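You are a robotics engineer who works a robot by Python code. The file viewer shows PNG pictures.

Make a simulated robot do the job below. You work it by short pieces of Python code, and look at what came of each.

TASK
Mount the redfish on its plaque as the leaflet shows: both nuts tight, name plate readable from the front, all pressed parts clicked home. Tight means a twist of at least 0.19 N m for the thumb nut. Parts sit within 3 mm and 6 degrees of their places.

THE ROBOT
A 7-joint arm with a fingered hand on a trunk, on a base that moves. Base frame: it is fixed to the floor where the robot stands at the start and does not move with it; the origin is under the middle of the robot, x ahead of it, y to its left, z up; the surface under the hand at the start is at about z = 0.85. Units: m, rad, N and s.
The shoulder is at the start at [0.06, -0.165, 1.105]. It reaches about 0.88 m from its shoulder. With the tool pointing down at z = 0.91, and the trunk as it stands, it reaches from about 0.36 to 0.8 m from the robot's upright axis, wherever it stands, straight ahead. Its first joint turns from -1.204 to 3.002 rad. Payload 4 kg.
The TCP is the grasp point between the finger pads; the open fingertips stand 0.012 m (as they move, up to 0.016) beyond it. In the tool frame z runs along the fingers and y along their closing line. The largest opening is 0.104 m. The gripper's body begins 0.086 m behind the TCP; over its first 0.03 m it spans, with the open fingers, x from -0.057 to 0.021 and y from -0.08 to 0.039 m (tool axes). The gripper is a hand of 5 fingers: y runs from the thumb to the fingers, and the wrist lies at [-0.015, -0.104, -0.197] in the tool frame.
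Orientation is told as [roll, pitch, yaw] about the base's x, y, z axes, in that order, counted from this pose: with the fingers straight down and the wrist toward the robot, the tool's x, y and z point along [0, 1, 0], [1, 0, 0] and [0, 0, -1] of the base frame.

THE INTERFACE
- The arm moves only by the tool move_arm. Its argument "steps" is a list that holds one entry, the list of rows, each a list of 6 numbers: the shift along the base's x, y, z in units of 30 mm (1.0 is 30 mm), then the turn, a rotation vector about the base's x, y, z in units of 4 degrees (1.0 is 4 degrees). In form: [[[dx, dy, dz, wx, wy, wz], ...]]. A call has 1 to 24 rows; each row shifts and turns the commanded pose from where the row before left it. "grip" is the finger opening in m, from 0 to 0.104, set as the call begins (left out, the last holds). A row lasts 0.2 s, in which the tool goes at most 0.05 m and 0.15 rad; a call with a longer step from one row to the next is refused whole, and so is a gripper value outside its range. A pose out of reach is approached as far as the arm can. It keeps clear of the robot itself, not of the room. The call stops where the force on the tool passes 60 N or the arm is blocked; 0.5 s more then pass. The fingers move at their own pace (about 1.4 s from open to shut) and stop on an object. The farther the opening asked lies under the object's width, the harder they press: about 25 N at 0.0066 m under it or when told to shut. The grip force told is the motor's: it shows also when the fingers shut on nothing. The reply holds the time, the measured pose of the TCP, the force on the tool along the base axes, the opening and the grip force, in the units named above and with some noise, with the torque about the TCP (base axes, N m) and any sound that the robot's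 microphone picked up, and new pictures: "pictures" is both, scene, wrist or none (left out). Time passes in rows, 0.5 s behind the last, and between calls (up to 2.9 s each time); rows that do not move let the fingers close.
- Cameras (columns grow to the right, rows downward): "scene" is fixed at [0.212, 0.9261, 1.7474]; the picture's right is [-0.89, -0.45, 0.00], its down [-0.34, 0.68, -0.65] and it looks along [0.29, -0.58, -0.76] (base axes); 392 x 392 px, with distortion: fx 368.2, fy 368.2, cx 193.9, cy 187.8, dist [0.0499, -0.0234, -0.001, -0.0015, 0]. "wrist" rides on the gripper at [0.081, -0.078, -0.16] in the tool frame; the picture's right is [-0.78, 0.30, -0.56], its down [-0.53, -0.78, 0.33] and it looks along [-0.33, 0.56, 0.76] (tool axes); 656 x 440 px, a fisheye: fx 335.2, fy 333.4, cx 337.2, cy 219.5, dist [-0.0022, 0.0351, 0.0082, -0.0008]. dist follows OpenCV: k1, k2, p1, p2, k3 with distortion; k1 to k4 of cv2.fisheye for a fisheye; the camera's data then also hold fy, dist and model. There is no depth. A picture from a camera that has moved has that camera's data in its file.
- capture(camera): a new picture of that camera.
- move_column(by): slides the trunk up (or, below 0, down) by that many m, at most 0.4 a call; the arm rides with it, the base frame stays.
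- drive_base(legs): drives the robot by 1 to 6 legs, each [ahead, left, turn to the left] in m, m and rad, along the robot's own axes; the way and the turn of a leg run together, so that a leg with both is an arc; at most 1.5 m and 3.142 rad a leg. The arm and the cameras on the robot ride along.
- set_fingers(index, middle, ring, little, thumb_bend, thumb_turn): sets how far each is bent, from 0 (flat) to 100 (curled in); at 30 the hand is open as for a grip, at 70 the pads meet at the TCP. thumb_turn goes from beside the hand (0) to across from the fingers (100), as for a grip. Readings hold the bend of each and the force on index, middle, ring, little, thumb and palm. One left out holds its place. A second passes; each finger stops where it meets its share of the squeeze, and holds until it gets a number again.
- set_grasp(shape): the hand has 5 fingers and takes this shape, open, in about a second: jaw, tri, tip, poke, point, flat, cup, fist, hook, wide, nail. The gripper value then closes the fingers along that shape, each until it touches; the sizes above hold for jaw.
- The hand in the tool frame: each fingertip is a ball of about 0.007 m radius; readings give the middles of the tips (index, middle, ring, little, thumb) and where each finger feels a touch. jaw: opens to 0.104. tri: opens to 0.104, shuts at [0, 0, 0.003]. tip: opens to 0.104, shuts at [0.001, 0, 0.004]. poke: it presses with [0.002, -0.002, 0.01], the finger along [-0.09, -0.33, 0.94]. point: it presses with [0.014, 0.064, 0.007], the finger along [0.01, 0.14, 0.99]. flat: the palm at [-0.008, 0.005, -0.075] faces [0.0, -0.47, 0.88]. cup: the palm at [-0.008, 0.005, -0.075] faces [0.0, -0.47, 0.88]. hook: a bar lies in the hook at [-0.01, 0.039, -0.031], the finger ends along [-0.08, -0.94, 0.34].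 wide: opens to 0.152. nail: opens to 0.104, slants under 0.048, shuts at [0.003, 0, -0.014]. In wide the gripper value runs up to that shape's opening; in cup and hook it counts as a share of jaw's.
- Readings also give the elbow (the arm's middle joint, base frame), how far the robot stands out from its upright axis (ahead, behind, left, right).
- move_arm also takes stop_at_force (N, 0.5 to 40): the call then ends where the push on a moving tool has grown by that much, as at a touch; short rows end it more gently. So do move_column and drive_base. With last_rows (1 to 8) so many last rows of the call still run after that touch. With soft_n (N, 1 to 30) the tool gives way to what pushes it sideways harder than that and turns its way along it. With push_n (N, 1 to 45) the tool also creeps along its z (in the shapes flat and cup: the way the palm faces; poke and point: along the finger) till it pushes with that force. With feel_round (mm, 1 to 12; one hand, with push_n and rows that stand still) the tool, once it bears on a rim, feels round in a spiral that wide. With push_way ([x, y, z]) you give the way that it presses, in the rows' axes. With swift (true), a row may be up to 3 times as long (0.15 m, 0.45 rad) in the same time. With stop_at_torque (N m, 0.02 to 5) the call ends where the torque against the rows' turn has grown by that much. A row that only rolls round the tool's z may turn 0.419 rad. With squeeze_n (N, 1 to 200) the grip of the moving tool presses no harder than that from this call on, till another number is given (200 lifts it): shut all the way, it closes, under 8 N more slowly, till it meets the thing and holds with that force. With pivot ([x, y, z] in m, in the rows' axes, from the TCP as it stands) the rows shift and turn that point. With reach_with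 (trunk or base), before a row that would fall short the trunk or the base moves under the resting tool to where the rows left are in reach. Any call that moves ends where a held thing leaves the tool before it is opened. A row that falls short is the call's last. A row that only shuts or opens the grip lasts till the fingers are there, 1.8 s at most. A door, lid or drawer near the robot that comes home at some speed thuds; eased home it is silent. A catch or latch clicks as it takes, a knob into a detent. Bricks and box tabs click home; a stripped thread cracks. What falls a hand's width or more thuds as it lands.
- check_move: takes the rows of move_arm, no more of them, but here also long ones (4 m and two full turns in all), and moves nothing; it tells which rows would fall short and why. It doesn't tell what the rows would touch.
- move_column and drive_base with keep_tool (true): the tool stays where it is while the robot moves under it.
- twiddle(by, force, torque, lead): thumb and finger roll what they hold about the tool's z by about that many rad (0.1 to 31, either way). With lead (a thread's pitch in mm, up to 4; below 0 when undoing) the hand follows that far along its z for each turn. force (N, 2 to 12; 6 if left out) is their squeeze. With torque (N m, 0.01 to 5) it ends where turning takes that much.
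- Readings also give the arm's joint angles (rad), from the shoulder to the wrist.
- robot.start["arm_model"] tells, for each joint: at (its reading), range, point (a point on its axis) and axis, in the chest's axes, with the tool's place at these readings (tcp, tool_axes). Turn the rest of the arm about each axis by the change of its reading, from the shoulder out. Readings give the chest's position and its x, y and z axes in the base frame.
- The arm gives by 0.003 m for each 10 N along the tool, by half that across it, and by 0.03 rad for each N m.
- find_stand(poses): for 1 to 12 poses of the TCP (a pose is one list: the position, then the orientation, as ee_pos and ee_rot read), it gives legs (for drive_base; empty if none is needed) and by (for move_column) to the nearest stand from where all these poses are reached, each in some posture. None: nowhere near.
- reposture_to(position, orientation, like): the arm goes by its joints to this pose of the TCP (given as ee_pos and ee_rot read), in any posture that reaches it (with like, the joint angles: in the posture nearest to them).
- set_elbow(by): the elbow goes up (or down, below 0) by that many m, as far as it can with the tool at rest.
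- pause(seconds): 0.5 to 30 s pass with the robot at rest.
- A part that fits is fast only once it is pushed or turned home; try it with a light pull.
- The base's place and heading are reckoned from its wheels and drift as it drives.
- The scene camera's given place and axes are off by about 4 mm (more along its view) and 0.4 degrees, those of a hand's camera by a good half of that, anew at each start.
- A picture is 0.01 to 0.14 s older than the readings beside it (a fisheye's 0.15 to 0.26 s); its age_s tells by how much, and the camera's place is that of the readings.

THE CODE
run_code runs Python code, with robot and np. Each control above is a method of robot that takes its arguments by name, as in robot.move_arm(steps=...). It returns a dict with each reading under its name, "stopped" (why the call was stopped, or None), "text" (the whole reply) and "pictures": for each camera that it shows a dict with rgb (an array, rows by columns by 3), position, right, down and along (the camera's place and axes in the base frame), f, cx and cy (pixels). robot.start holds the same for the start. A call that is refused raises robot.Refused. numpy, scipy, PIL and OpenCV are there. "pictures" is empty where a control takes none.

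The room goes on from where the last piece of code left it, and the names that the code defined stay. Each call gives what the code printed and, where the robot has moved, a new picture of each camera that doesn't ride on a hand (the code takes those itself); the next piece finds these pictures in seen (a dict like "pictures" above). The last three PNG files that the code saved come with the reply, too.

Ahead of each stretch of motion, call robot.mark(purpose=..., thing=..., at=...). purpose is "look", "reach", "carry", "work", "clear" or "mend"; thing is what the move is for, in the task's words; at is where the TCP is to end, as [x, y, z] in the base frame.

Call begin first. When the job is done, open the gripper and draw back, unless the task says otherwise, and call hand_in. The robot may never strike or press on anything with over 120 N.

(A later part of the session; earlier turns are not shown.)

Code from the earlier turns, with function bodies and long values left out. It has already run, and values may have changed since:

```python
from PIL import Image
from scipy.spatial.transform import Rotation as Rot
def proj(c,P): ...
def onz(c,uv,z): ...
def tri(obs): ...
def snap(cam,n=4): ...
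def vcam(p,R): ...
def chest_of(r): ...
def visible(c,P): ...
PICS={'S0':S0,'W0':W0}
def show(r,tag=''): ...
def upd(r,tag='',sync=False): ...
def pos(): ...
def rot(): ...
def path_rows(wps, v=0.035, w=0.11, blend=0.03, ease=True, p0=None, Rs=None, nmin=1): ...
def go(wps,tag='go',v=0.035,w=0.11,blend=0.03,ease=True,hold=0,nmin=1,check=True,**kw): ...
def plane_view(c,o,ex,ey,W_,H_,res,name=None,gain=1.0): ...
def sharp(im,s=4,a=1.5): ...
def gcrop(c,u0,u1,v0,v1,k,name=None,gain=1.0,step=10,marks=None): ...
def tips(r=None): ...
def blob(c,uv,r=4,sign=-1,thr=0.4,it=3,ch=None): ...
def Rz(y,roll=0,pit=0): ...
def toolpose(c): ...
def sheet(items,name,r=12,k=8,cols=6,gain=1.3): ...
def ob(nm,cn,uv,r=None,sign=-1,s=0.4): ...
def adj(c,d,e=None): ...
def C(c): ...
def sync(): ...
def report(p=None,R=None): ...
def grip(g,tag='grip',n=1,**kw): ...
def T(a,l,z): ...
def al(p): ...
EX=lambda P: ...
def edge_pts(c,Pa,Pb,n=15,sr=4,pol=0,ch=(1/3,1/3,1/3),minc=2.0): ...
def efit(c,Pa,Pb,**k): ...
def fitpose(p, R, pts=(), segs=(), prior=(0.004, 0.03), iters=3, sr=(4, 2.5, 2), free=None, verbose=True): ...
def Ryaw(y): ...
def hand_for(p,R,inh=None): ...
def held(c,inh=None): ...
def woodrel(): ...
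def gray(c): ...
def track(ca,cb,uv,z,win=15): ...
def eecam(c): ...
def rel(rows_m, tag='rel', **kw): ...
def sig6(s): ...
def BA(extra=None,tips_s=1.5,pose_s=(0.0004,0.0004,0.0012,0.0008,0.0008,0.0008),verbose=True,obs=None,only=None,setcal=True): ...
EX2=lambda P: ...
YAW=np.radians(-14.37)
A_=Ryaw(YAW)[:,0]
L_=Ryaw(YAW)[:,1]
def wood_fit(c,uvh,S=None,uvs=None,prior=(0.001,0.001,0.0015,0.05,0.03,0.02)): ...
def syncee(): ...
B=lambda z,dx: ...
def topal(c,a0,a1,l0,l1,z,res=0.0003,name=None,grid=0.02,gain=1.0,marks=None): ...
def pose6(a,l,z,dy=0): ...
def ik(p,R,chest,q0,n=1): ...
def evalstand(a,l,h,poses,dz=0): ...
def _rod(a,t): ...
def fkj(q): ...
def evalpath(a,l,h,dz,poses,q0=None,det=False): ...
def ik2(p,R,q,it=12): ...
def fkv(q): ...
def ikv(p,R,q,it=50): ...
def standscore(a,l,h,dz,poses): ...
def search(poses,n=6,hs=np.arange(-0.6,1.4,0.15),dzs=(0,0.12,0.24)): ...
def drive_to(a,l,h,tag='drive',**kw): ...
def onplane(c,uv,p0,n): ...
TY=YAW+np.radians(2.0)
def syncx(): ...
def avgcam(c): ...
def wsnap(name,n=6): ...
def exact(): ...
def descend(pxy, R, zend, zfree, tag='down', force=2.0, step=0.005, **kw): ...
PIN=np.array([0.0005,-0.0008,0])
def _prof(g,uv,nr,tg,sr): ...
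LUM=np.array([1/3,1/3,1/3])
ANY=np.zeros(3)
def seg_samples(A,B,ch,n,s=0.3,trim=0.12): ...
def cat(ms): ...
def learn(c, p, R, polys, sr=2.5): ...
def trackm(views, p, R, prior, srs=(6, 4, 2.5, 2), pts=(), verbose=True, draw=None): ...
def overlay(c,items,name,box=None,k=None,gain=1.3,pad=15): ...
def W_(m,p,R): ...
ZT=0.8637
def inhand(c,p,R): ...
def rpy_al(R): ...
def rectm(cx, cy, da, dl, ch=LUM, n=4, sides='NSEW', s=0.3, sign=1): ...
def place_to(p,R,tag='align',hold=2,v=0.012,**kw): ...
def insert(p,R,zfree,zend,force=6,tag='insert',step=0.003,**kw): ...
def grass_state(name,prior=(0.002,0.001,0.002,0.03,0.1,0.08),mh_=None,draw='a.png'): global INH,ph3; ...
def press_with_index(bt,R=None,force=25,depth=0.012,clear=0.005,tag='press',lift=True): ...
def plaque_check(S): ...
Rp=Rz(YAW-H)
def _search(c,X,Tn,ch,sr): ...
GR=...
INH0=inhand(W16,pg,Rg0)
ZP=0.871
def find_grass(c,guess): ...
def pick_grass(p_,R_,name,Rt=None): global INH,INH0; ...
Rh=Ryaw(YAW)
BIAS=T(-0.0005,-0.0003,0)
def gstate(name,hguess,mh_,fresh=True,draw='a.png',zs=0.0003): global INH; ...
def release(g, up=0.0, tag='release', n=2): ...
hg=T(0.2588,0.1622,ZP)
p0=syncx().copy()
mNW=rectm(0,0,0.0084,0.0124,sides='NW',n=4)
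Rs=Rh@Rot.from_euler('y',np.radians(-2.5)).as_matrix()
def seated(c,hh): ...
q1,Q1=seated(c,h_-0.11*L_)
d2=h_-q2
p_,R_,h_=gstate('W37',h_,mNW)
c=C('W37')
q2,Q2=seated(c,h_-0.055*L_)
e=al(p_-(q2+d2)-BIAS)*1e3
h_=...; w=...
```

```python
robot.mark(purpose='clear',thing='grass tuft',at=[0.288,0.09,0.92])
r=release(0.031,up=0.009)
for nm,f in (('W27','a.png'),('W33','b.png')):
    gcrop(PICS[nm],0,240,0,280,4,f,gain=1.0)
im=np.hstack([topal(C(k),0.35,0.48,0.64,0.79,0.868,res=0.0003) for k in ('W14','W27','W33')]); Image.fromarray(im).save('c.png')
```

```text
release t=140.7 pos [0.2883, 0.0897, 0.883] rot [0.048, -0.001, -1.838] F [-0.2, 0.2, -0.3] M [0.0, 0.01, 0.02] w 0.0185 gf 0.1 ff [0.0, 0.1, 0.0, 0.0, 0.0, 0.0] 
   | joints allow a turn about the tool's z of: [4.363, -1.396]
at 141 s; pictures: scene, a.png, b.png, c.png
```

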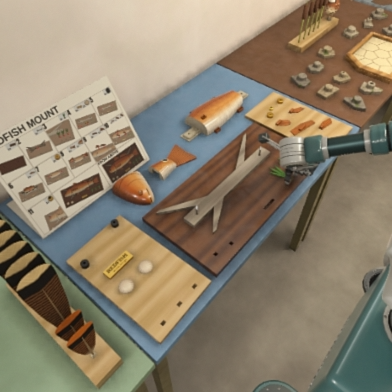

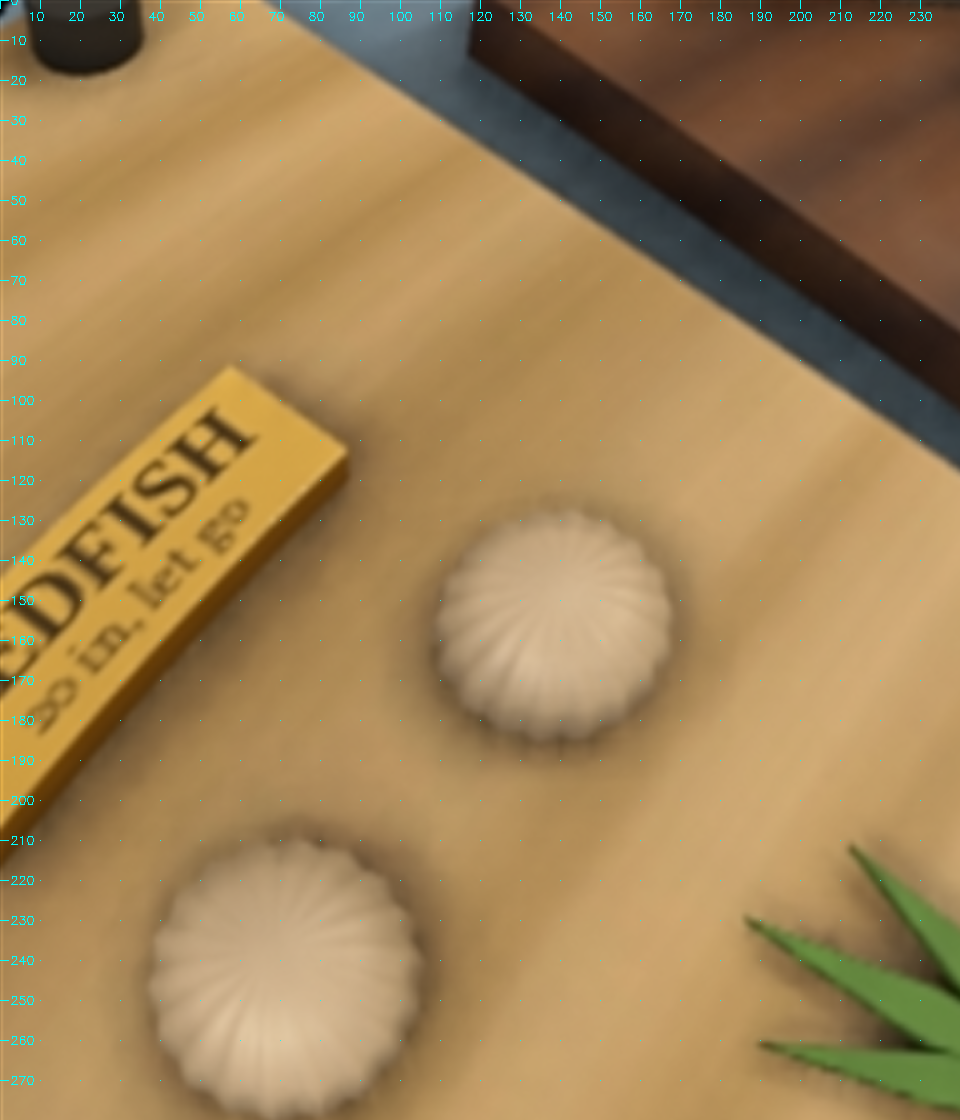

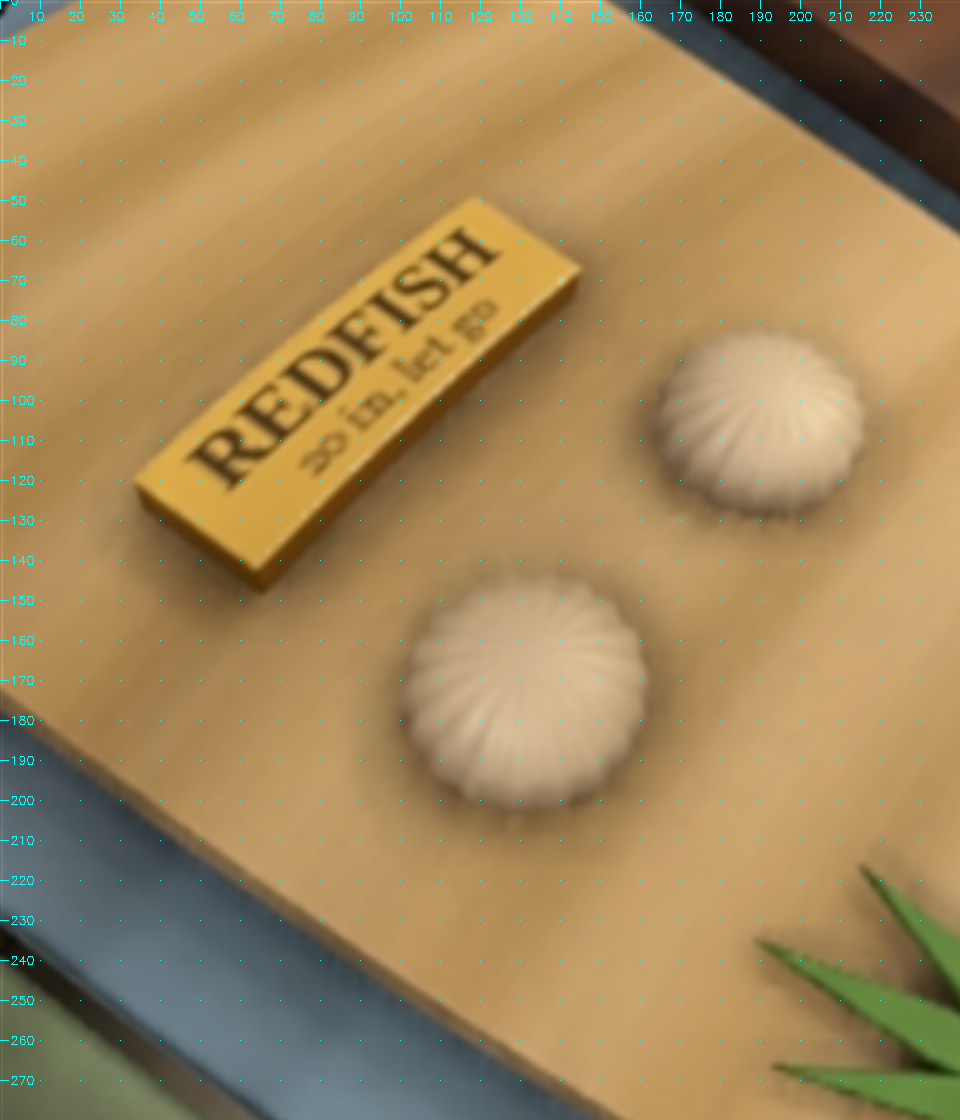

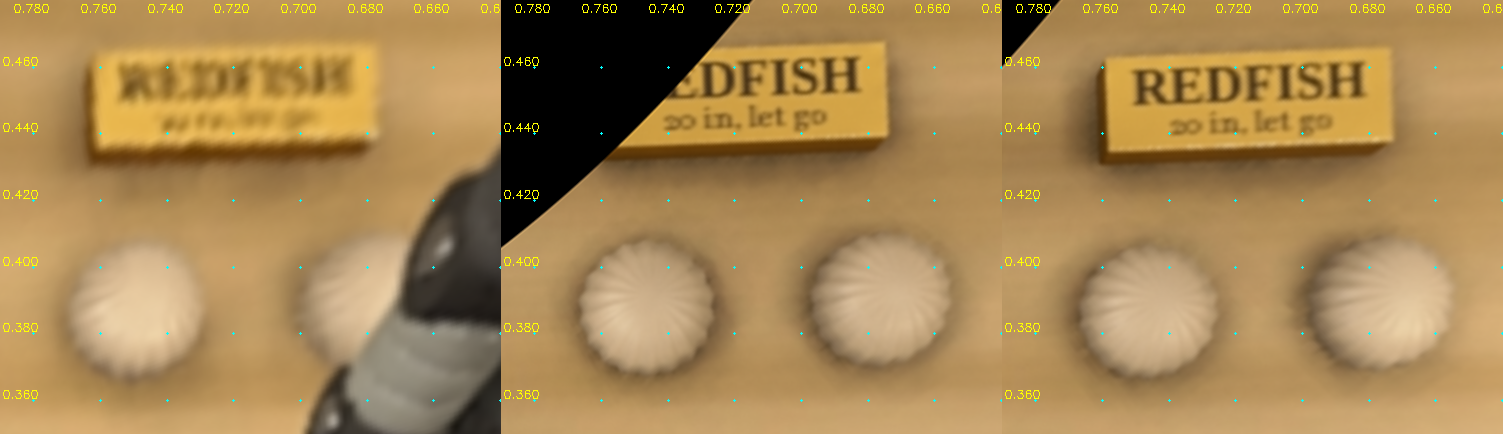

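```python
it=[('FR','W33',(145.5,66.7)),('FR','W27',(87.3,112.5)),('FR','W15',(29,179)),('FR','W14',(342.5,184.5)),('FL','W33',(63.5,142.5)),('FL','W14',(284.5,162.5)),('BL','W33',(33.5,120.5)),('BR','W33',(119,48.5)),('BR','W27',(57.5,91)),('FLb','W33',(65.5,148.5)),('FRb','W27',(87,119)),('FRb','W15',(31,185))]
sheet(it,'a.png',cols=6,r=10,k=10,gain=1.1)
X,e=tri([(C(o[1]),o[2]) for o in it if o[0]=='FR']); print(al(X),e)
X,e=tri([(C(o[1]),o[2]) for o in it if o[0]=='FL']); print(al(X),e)
c=C('W33'); X=onz(c,(63.5,142.5),0.8715); print([ (h,proj(c,X-[0,0,h]).round(1)) for h in (0.005,0.006,0.007,0.008)])
c=C('W27'); X=onz(c,(87.3,112.5),0.8715); print([ (h,proj(c,X-[0,0,h]).round(1)) for h in (0.005,0.006,0.007,0.008)])
print('apex R',tri([(C('W27'),(140,152)),(C('W33'),(191,99.5)),(C('W15'),(84,224))]))
print('apex L',tri([(C('W27'),(69,240)),(C('W33'),(129,166))]))
for k in ('W34','W28','W17'): print(k,proj(C(k),[T(0.39,0.677,0.87),T(0.388,0.746,0.87)]).round(0).tolist())
gcrop(PICS['W34'],130,270,20,190,6,'b.png',gain=1.1);
```

```text
[0.4356 0.6778 0.8736] [array([-1.6,  0.1]), array([-0.9,  1.4]), array([0.9, 1.1]), array([1.6, 0.2])]
[0.4356 0.7588 0.8661] [array([-0.8,  1.4]), array([0.8, 0.1])]
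[(0.005, array([ 64.4, 146.7])), (0.006, array([ 64.6, 147.5])), (0.007, array([ 64.8, 148.4])), (0.008, array([ 65. , 149.2]))]
[(0.005, array([ 87.6, 117. ])), (0.006, array([ 87.7, 117.9])), (0.007, array([ 87.8, 118.7])), (0.008, array([ 87.8, 119.6]))]
apex R (array([0.5456, 0.5609, 0.8767]), [array([-1.6,  0.1]), array([ 0.4, -0.4]), array([1.4, 0.3])])
apex L (array([0.5623, 0.6259, 0.8714]), [array([-0.3, -0.2]), array([0.2, 0.2])])
W34 [[197.0, 76.0], [130.0, 144.0]]
W28 [[141.0, 135.0], [62.0, 234.0]]
W17 [[73.0, 214.0], [-11.0, 337.0]]
at 141 s; pictures: a.png, b.png
```

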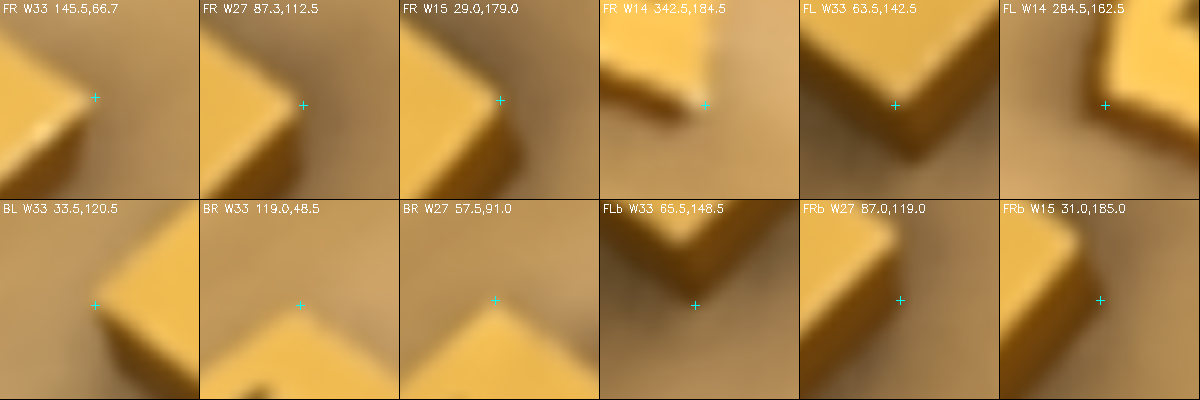

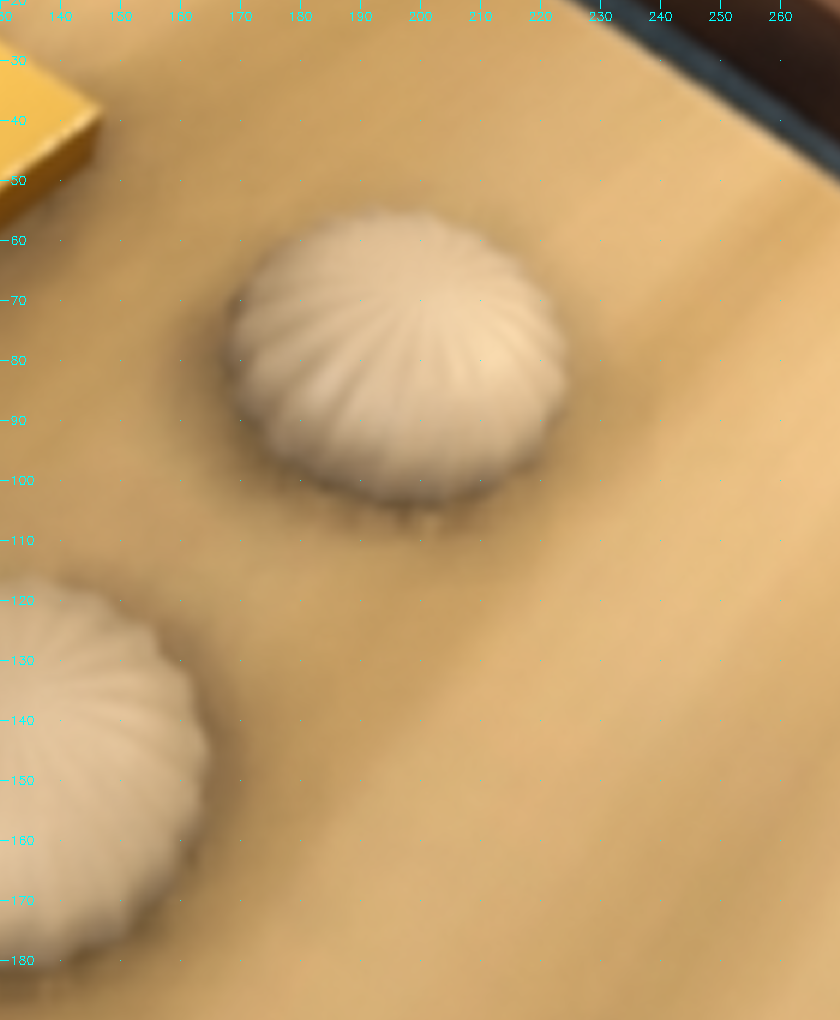

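```python
p0=syncx().copy()
r=go([(p0+[0,0,0.025],None),(p0+[0,0,0.05]+0.03*L_,None)],v=0.025,blend=0.01,tag='lift')
r=upd(robot.set_grasp(shape='nail'),'nail'); print(r['fingertips'])
pl=T(0.4485,0.7175,0.872); robot.mark(purpose='reach',thing='name plate',at=[float(pl[0]),float(pl[1]),0.872])
r=go([(T(0.34,0.47,0.975),Rz(YAW-0.75)),(pl+[0,0,0.055]-0.02*L_,Rz(TY)),(pl+[0,0,0.035],Rz(TY))],v=0.044,w=0.13,blend=0.03,hold=3,grip=0.040); report(); print(r['fingertips'],r['bend'],r['joint angles'])
w=wsnap('W39'); gcrop(w,0,656,0,440,2,'a.png',step=50,marks=proj(C(w),np.vstack([tips(),pl])))
```

```text
lift t=142.2 pos [0.295, 0.1188, 0.9346] rot [0.05, -0.001, -1.838] F [-0.4, 0.5, -0.2] M [-0.03, 0.0, 0.0] w 0.0307 gf 0.0 ff [0.1, 0.0, 0.0, 0.0, 0.0, 0.0] 
   | joints allow a turn about the tool's z of: [4.538, -1.571]
   err [-1.1 -0.5  1.8] [-0.08 -0.14  0.16]
nail t=143.1 pos [0.2948, 0.1187, 0.9343] rot [0.048, -0.001, -1.838] F [0.2, -0.1, -0.6] M [0.02, -0.01, -0.01] w 0.104 gf 0.1 ff [0.0, 0.0, 0.1, 0.0, 0.0, 0.1] 
[[0.0001, 0.0578, 0.0021], [-0.0088, -0.0045, -0.0471], [-0.025, -0.0076, -0.0562], [-0.0363, -0.0095, -0.0619], [0.0002, -0.0597, 0.0017]]
go t=147.1 pos [0.6125, 0.5853, 0.9077] rot [0.001, 0.001, -0.209] F [0.5, -0.1, -0.1] M [0.0, 0.0, -0.01] w 0.0404 gf 0.0 ff [0.0, 0.0, 0.0, 0.1, 0.0, 0.0] 
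   | mean force: [0.22, 0.44, -0.3] | joints allow a turn about the tool's z of: [1.745, -0.698]
   err [-0.   1.6  0.7] [0.07 0.04 0.4 ]
   exact [0.6111 0.5857 0.9082] err [-1.5  2.   1.2] [0.14 0.13 0.21]
[[0.0022, 0.0265, -0.0136], [-0.0088, -0.0043, -0.0479], [-0.0246, -0.0068, -0.0549], [-0.0374, -0.0083, -0.0607], [0.0009, -0.0278, -0.0152]] [65.0, 93.0, 95.0, 96.0, 43.0, 100.0] [1.567, 0.283, -1.929, 1.515, -2.25, 1.066, -1.639]
at 147 s; pictures: scene, a.png
```

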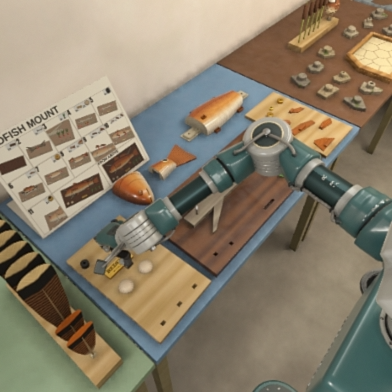

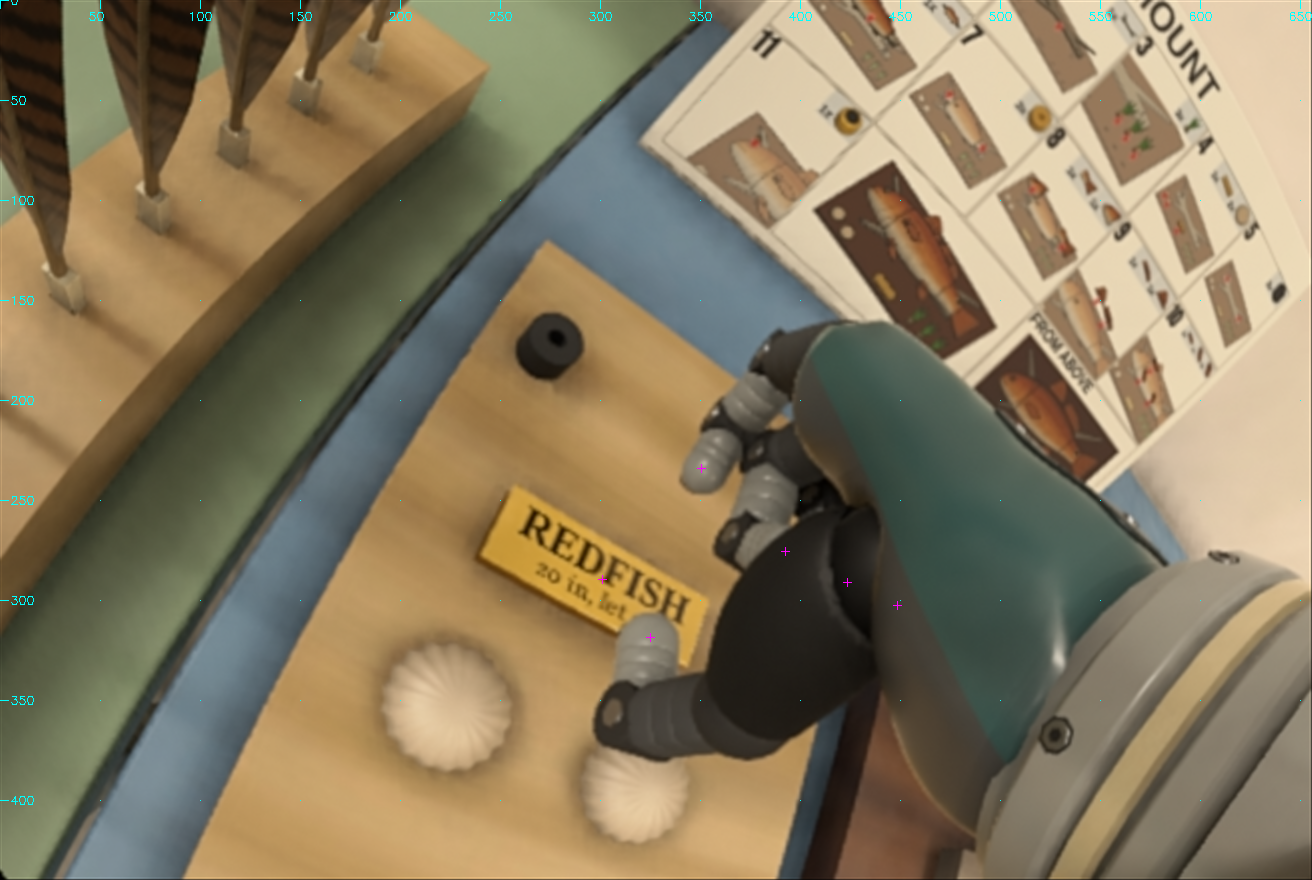

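```python
c=C('W39'); YEL=np.array([0.5,0.5,-1.0])
def platem(da=0.028,dl=0.085,z=0.007):
    V=lambda a,l:(a*da/2,l*dl/2,z)
    return cat([seg_samples(V(1,1),V(1,0.25),ANY,6),seg_samples(V(1,-0.3),V(1,-0.8),ANY,3),seg_samples(V(-1,0.2),V(-1,1),LUM,6),seg_samples(V(-1,1),V(1,1),LUM,6)])
PLM=platem(); print(al(onz(c,[(256.5,242),(239.5,277)],0.871)))
p_,R_=trackm([(c,PLM)],np.r_[pl[:2],ZT],Ryaw(TY),(0.003,0.003,0.0003,0.003,0.003,0.02),srs=(6,3,2)); print(al(p_),rpy_al(R_))
full=rectm(0,0,0.028,0.085,n=8); full['X'][:,2]=0.007
overlay(c,[W_(PLM,p_,R_),W_(full,p_,R_)],'a.png');
```

```text
[[0.4605 0.7595 0.871 ]
 [0.4335 0.7583 0.871 ]]
  fit [ 0.2 -1.5 -0. ] [-0.   0.  -0.1] sd [0.2 0.2 0.3] [0.2 0.2 0.2] n 21/21 med 0.10 p90 0.29
[0.4487 0.716  0.8637] [-0.   0.   1.9]
at 147 s; pictures: a.png
```

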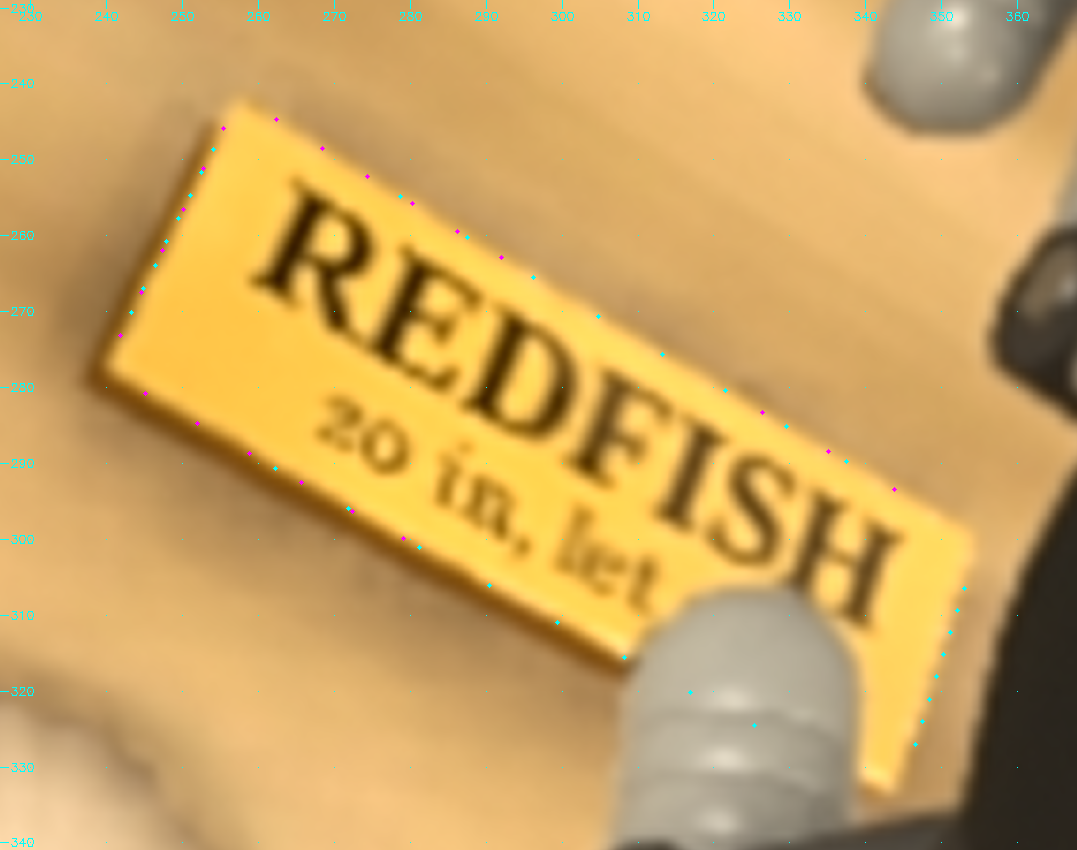

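```python
PINN=np.array([0.0015,-0.0007,0]); pp0,Rp0=p_,R_; Rt=Rz(np.arctan2(R_[1,0],R_[0,0])); t=p_-Rt@PINN; syncx()
r=descend(t,Rt,0.851,0.875,step=0.003,force=2.5); print(r['fingertips'])
w=wsnap('W40'); c=C(w)
PLM2=cat([seg_samples((0.014,0.0425,0.007),(0.014,0.012,0.007),ANY,6),seg_samples((-0.014,0.012,0.007),(-0.014,0.0425,0.007),LUM,6),seg_samples((-0.014,0.0425,0.007),(0.014,0.0425,0.007),LUM,6)])
p_,R_=trackm([(c,PLM2)],pp0,Rp0,(0.003,0.003,0.0003,0.003,0.003,0.02),srs=(6,3,2)); INH0=inhand(w,p_,R_); print(INH0[0]*1e3)
overlay(c,[W_(PLM2,p_,R_),tips()[[0,4]]],'a.png',box=(200,420,170,400));
```

```text
down t=150.7 pos [0.6131, 0.58, 0.8588] rot [-0.005, -0.003, -0.219] F [0.9, 0.6, 1.8] M [0.0, -0.04, 0.03] w 0.0408 gf 0.0 ff [1.5, 0.0, 0.0, 0.1, 0.1, 0.0] STOP:stopped in row 15: the force on the tool changed by as much as was asked; the commanded pose now lies on the row's line, as far along as the tool got
   | touch: [[0.0047, 0.0242, -0.0066], -, -, -, -] | joints allow a turn about the tool's z of: [1.571, -0.698] | stopped in row 15: the force on the tool changed by as much as was asked; the commanded pose now lies on the row's line, as far along as the tool got
[[0.0022, 0.0265, -0.0136], [-0.0088, -0.0043, -0.0479], [-0.0246, -0.0068, -0.0549], [-0.0374, -0.0083, -0.0607], [0.0009, -0.0278, -0.0152]]
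  fit [0.1 0.5 0. ] [ 0. -0.  0.] sd [0.3 0.1 0.3] [0.2 0.2 0.5] n 18/18 med 0.08 p90 0.32
[ 2.4906 -0.2608 -5.4222]
at 151 s; pictures: scene, a.png
```

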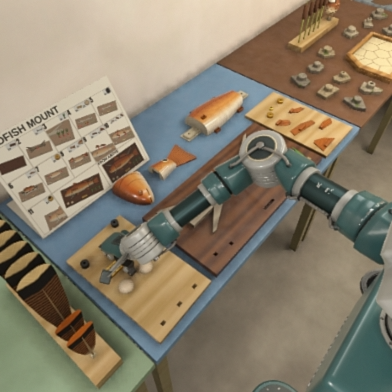

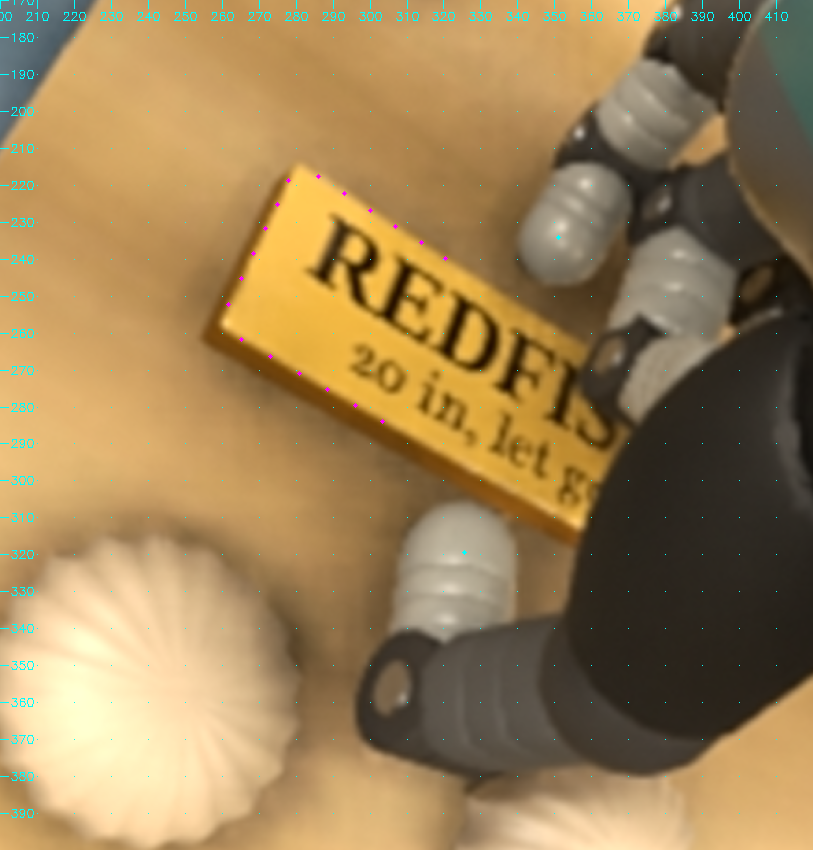

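```python
r=rel([(0,0,0)]*6,tag='pinch',grip=0.0,squeeze_n=6,push_n=3); print(r['fingertips'])
w=wsnap('W41'); c=C(w)
p_,R_=trackm([(c,PLM2)],pp0,Rp0,(0.003,0.003,0.0005,0.05,0.02,0.04),srs=(6,3,2)); print(inhand(w,p_,R_)[0]*1e3,rpy_al(R_))
overlay(c,[W_(PLM2,p_,R_),tips()[[0,4]]],'a.png',box=(200,420,170,400));
```

```text
pinch t=153.2 pos [0.6129, 0.5802, 0.8584] rot [-0.005, -0.003, -0.219] F [-1.2, 0.5, 2.9] M [0.02, -0.02, 0.0] w 0.0232 gf 5.7 ff [8.4, 0.1, 0.0, 0.0, 7.6, 0.0] 
   | mean force: [-0.62, 0.07, 2.76] | touch: [[0.0014, 0.0128, -0.0101], -, -, -, [0.0008, -0.0143, -0.0119]] | joints allow a turn about the tool's z of: [1.571, -0.698]
[[0.0017, 0.0185, -0.0148], [-0.0094, -0.0027, -0.0579], [-0.0259, -0.0052, -0.0648], [-0.0364, -0.006, -0.0705], [0.002, -0.0206, -0.0149]]
  fit [0.7 1.1 0. ] [ 0.9 -0.2 -0.5] sd [0.4 0.5 0.5] [1.4 0.7 0.7] n 18/18 med 0.10 p90 0.19
[ 2.8293  0.5008 -5.8418] [ 0.9 -0.1  1.4]
at 153 s; pictures: scene, a.png
```

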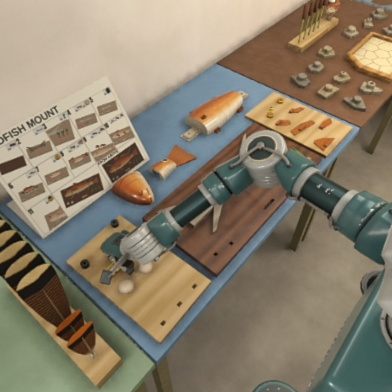

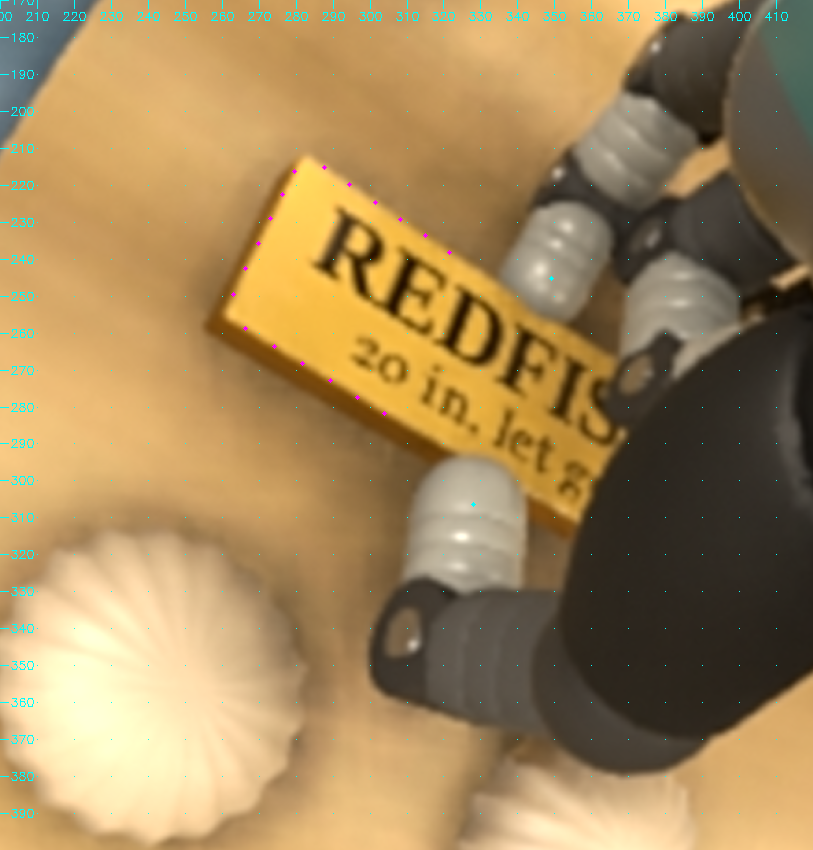

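```python
INH0=inhand(w,p_,R_); INH=INH0
sl=T(0.2585,0.288,ZP); robot.mark(purpose='carry',thing='name plate',at=[float(sl[0]),float(sl[1]),0.866])
r=rel([(0,0,0.005),(0,0,0.008),(0,0,0.008),(0,0,0.008),(0,0,0.008)],tag='lift'); print(r['fingertips'])
w=wsnap('W42'); c=C(w)
p_,R_=trackm([(c,PLM2)],*held(w,INH0),(0.002,0.002,0.0005,0.1,0.05,0.06),srs=(10,6,3,2)); print(inhand(w,p_,R_)[0]*1e3,rpy_al(R_))
overlay(c,[W_(PLM2,p_,R_),tips()[[0,4]]],'a.png',box=(200,420,170,400));
```

```text
lift t=154.7 pos [0.6147, 0.5802, 0.8924] rot [-0.005, -0.001, -0.221] F [-0.1, -0.6, -0.5] M [0.0, 0.03, -0.01] w 0.0227 gf 5.7 ff [5.7, 0.0, 0.0, 0.1, 5.7, 0.1] 
   | touch: [[0.0001, 0.0128, -0.012], -, -, -, [0.0009, -0.0152, -0.0133]] | joints allow a turn about the tool's z of: [1.745, -0.698]
[[0.0018, 0.0181, -0.0123], [-0.0094, -0.0027, -0.0579], [-0.0259, -0.0052, -0.0648], [-0.0367, -0.0057, -0.0711], [0.002, -0.0206, -0.0149]]
  fit [0.2 0.1 0. ] [-1.1  0.2  0.8] sd [0.7 0.8 0.5] [2.6 2.6 0.9] n 15/18 med 0.10 p90 6.31
[ 2.9684  0.7173 -5.847 ] [-0.3  0.   2.1]
at 155 s; pictures: scene, a.png
```

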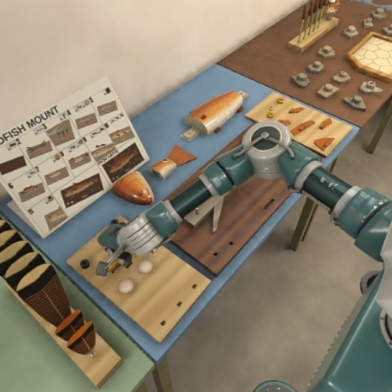

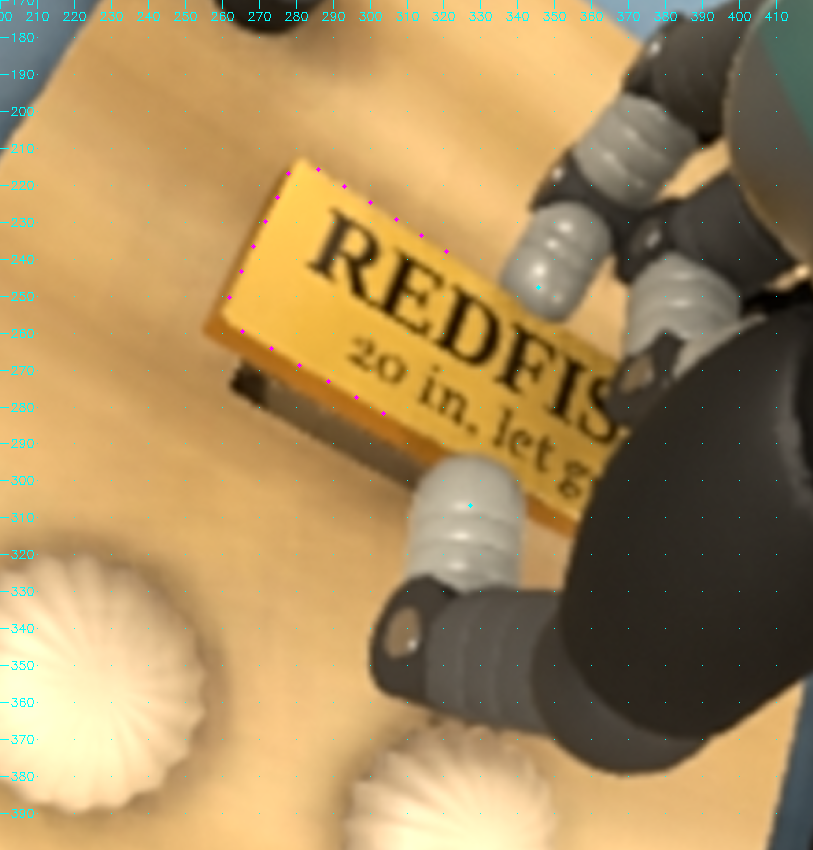

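```python
im=topal(c,0.425,0.47,0.70,0.765,ZT,res=0.0001,grid=0.005,marks=[pp0]); Image.fromarray(im).save('b.png')
INH=inhand(w,p_,R_); pt,Rt=hand_for(sl+0.008*A_+[0,0,0.034],Rh); syncx()
r=go([(T(0.41,0.68,0.92),None),(T(0.30,0.55,0.925),None),(pt+[0,0,0.012]+0.03*L_,Rt),(pt,Rt)],v=0.036,blend=0.02,hold=3); report(); print(r['joint angles'])
w=wsnap('W43'); c=C(w); gcrop(w,0,656,0,440,2,'a.png',step=50,marks=proj(c,sl))
topal(c,0.23,0.29,0.25,0.34,ZP,res=0.0001,grid=0.005,name='c.png',gain=1.5);
```

```text
go t=158.6 pos [0.324, 0.2101, 0.8989] rot [0.0, -0.001, -0.256] F [0.6, -0.8, -0.3] M [0.01, 0.01, 0.03] w 0.0229 gf 7.1 ff [7.0, 0.0, 0.0, 0.0, 7.0, 0.1] 
   | mean force: [-0.3, -0.4, -0.22] | touch: [[0.0, 0.0132, -0.012], -, -, -, [0.0011, -0.0154, -0.0125]] | joints allow a turn about the tool's z of: [5.76, -0.175]
   err [-4.2 -0.  -0.3] [0.1  0.15 0.08]
   exact [0.3232 0.2097 0.8983] err [-5.  -0.5 -0.8] [0.17 0.19 0.02]
[1.655, 1.667, -2.08, 2.075, -2.253, 0.665, -2.388]
at 159 s; pictures: scene, b.png, a.png, c.png
```

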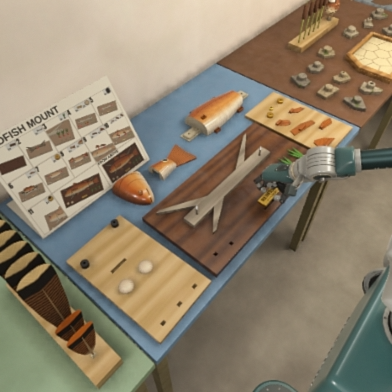

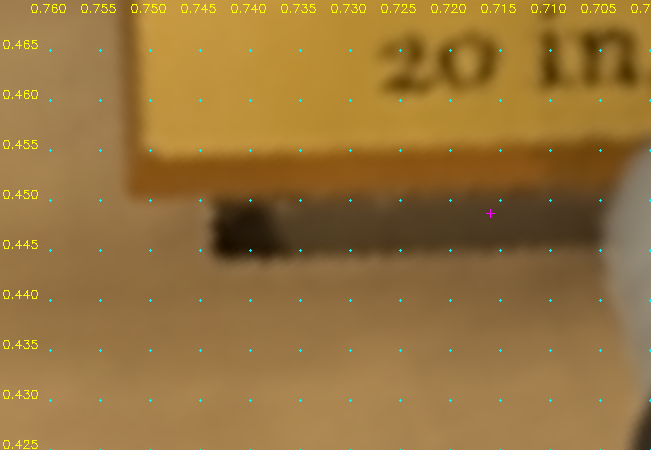

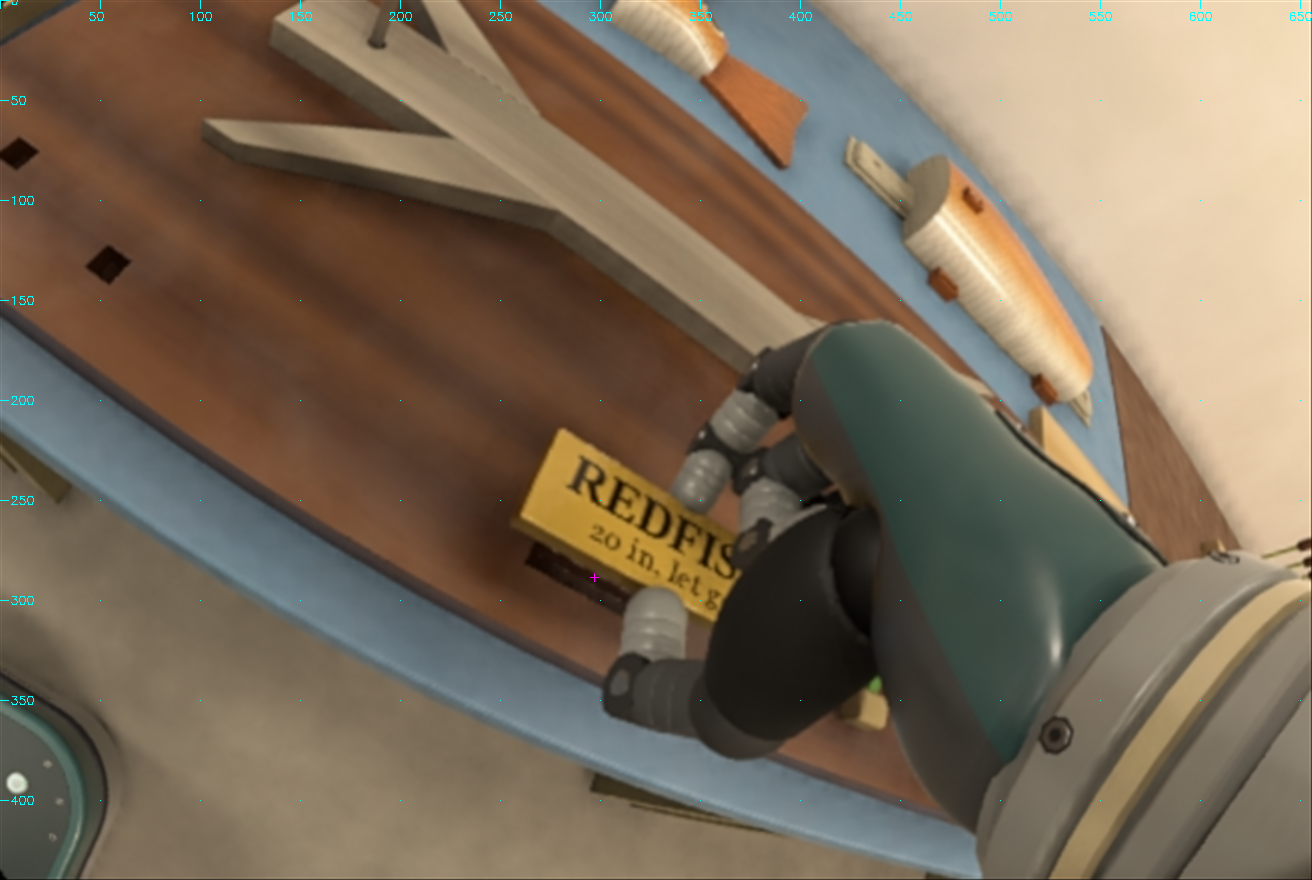

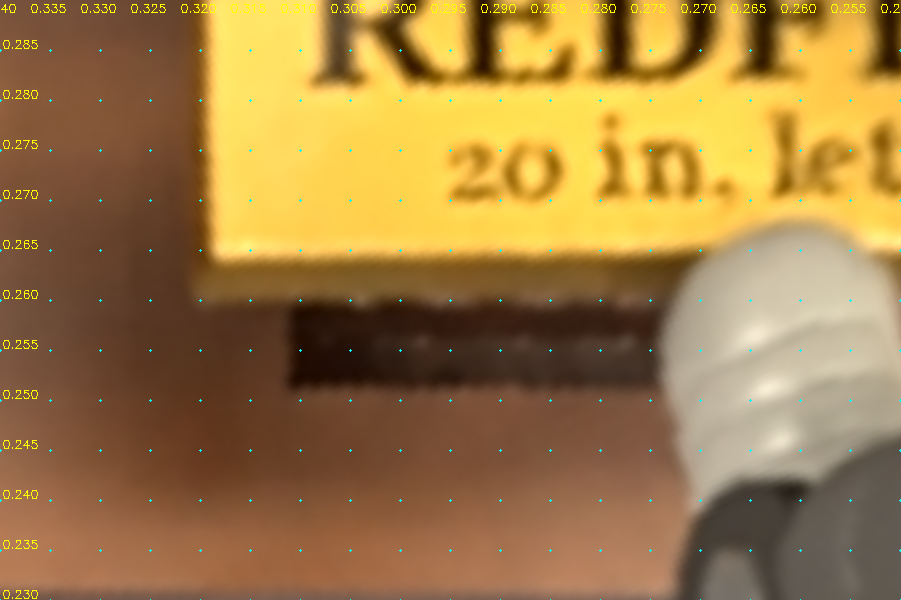

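```python
def fitrect(c,p,R,da,dl,z=0,sign=1,ch=LUM,sides='NESW',sr=3,n=5):
    o={}
    for k in sides:
        m=rectm(0,0,da,dl,ch=ch,sides=k,n=n,sign=sign); m['X'][:,2]=z
        e,nr,ok,_=_search(c,W_(m,p,R),m['T']@R.T,m['ch'],sr)
        X=(onz(c,e,p[2]+z)-p)@R; o[k]=round(float(np.median(X[ok,0 if k in 'NS' else 1]))*1e3,2) if ok.any() else None
    return o
print('tray grass hole',fitrect(C('W33'),T(0.254,0.6908,ZT),Ryaw(TY),0.0084,0.0124))
print('plaque grass hole',fitrect(C('W29'),T(0.2589,0.1624,ZP),Rh,0.0084,0.0124))
print('plate',fitrect(C('W33'),pp0,Rp0,0.028,0.085,z=0.007,sign=-1,sr=4),fitrect(C('W39'),pp0,Rp0,0.028,0.085,z=0.007,sign=-1,sr=4))
S9=PICS['S9']=snap('scene',12)
print('tray slot',fitrect(C('S9'),T(0.446,0.716,0.862),Ryaw(TY),0.008,0.055,sr=2))
print('plaque slot',fitrect(C('S0'),T(0.253,0.285,0.870),Rh,0.008,0.052,sr=2))
print('plaque slot W15',fitrect(C('W15'),T(0.257,0.289,ZP),Rh,0.008,0.052,sr=3))
print('plaque slot W43',fitrect(c,T(0.2555,0.285,ZP),Rh,0.008,0.052,sides='SW',sr=3))
print('shell holes',al(onz(c,[blob(w,(54,132),16,thr=0.5)],ZP)),fitrect(c,T(0.259,0.472,ZP),Rh,0.01,0.01,sr=5))
im=np.hstack([topal(C('S9'),0.42,0.47,0.675,0.755,0.862,res=0.00015,grid=0.01),topal(C('S0'),0.228,0.278,0.245,0.325,0.87,res=0.00015,grid=0.01,gain=1.6)]); Image.fromarray(im).save('a.png')
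```

```text
tray grass hole {'N': 4.69, 'E': -5.15, 'S': -4.28, 'W': 7.47}
plaque grass hole {'N': 4.2, 'E': -6.14, 'S': -4.07, 'W': 6.08}
plate {'N': 14.0, 'E': -40.59, 'S': -14.15, 'W': 43.82} {'N': 13.92, 'E': -41.99, 'S': -14.0, 'W': 42.43}
tray slot {'N': 4.6, 'E': -24.5, 'S': -3.7, 'W': 26.73}
plaque slot {'N': 4.93, 'E': -24.84, 'S': -3.69, 'W': 25.26}
plaque slot W15 {'N': 4.45, 'E': -22.39, 'S': -3.27, 'W': 25.7}
plaque slot W43 {'S': -4.34, 'W': 26.06}
shell holes [0.2591 0.4702 0.871 ] {'N': 5.2, 'E': -6.94, 'S': -4.87, 'W': 3.29}
at 159 s; pictures: a.png
```

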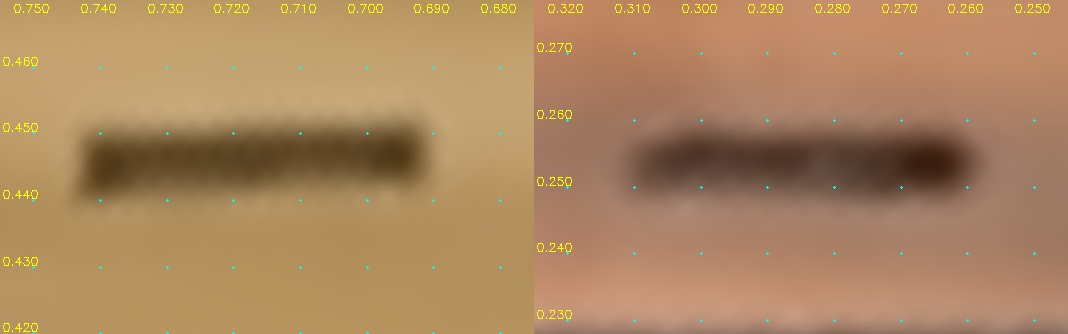

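```python
c=C('W43'); sl=T(0.2553,0.286,ZP)
def sq(cx,cy,da,dl,z=0,**k):
    m=rectm(cx,cy,da,dl,**k); m['X'][:,2]=z; return m
def relearn(c,m,p,R,sr=3):
    e,nr,ok,d=_search(c,W_(m,p,R),m['T']@R.T,m['ch'],sr); X=W_(m,p,R); m2_=dict(m); m2_['X']=(np.array([onz(c,u,x[2]) for u,x in zip(e,X)])-p)@R
    ch=m['ch'].copy(); a=np.abs(ch).sum(1)==0; ch[a]=d[a]/np.linalg.norm(d[a],axis=1)[:,None]/1.7; m2_['ch']=ch
    return {k:v[ok] for k,v in m2_.items()}
REF=cat([sq(0.0038,0.1842,0.0101,0.0101),sq(0.0158,0.2392,0.0101,0.0101,sides='NES'),seg_samples((-0.0245,0.03,0),(-0.0245,0.17,0),ANY,10),seg_samples((0.1155,-0.04,0.012),(0.1155,0.05,0.012),ANY,8),seg_samples((0.156,-0.02,0.012),(0.156,0.08,0.012),ANY,8)])
REF=relearn(c,REF,sl,Rh,sr=2.5)
PLM2=cat([seg_samples((0.014,0.0422,0.007),(0.014,0.012,0.007),ANY,6),seg_samples((-0.014,0.012,0.007),(-0.014,0.0422,0.007),LUM,6),seg_samples((-0.014,0.0422,0.007),(0.014,0.0422,0.007),LUM,6)])
PLM2['ch'][:6]=-np.sign(PLM2['ch'][6,0])*LUM*-1
def state(name,M,hp,ref,prior,fresh=True,draw='a.png',Rr=None,srs=(8,5,3,2),zref=0.0006):
    global INH
    Rr=Rh if Rr is None else Rr
    w_=wsnap(name) if fresh else PICS[name]; c=C(w_)
    p_,R_=trackm([(c,M)],*held(w_,INH0),prior,srs=srs); INH=inhand(w_,p_,R_)
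    h_,Rr_=trackm([(c,ref)],hp,Rr,(0.002,0.002,zref,0.001,0.001,0.001),srs=(4,2.5,2))
    print('part-place',(al(p_-h_)*1e3).round(1),rpy_al(R_),'place',al(h_))
    if draw: overlay(c,[W_(M,p_,R_),W_(ref,h_,Rr_)],draw)
    return p_,R_,h_
PPRI=(0.0015,0.0015,0.0004,0.03,0.02,0.05)
p_,R_,h_=state('W43',PLM2,sl,REF,PPRI,fresh=False,draw='b.png',srs=(4,3,2))
r=place_to(sl+[0,0,0.0115],Rh)
p_,R_,h_=state('W44',PLM2,sl,REF,PPRI,srs=(4,3,2))
```

```text
fit [-0.   0.3 -0. ] [-0.6  0.2  1.6] sd [0.4 0.4 0.4] [1.2 0.7 0.6] n 18/18 med 0.09 p90 0.21
  fit [0. 0. 0.] [0. 0. 0.] sd [0.2 0.2 0.3] [0.  0.1 0. ] n 52/52 med 0.00 p90 0.00
part-place [ 6.3  0.4 33.2] [0.7 0.3 0.8] place [0.2553 0.286  0.871 ]
align t=159.9 pos [0.3193, 0.2113, 0.876] rot [-0.011, -0.01, -0.272] F [1.2, -0.8, -0.5] M [-0.03, -0.02, 0.01] w 0.0229 gf 6.5 ff [7.0, 0.0, 0.1, 0.1, 7.1, 0.0] 
   | mean force: [0.43, -0.34, 0.03] | touch: [[-0.0002, 0.013, -0.0107], -, -, -, [-0.0004, -0.0147, -0.0116]] | joints allow a turn about the tool's z of: [5.76, -0.175]
   err [ 2.3  0.5 -0.7] [-0.12 -0.27 -0.06]
  fit [0.1 0.3 0. ] [-0.6 -0.1  1.6] sd [0.4 0.4 0.4] [1.2 0.7 0.6] n 18/18 med 0.02 p90 0.12
  fit [-0.2 -0.1  0.4] [-0. -0.  0.] sd [0.2 0.2 0.3] [0.  0.1 0. ] n 50/52 med 0.09 p90 0.30
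part-place [ 2.1  0.9 10.8] [ 0.  -0.7 -0. ] place [0.2551 0.2859 0.8714]
at 160 s; pictures: scene, b.png, a.png
```

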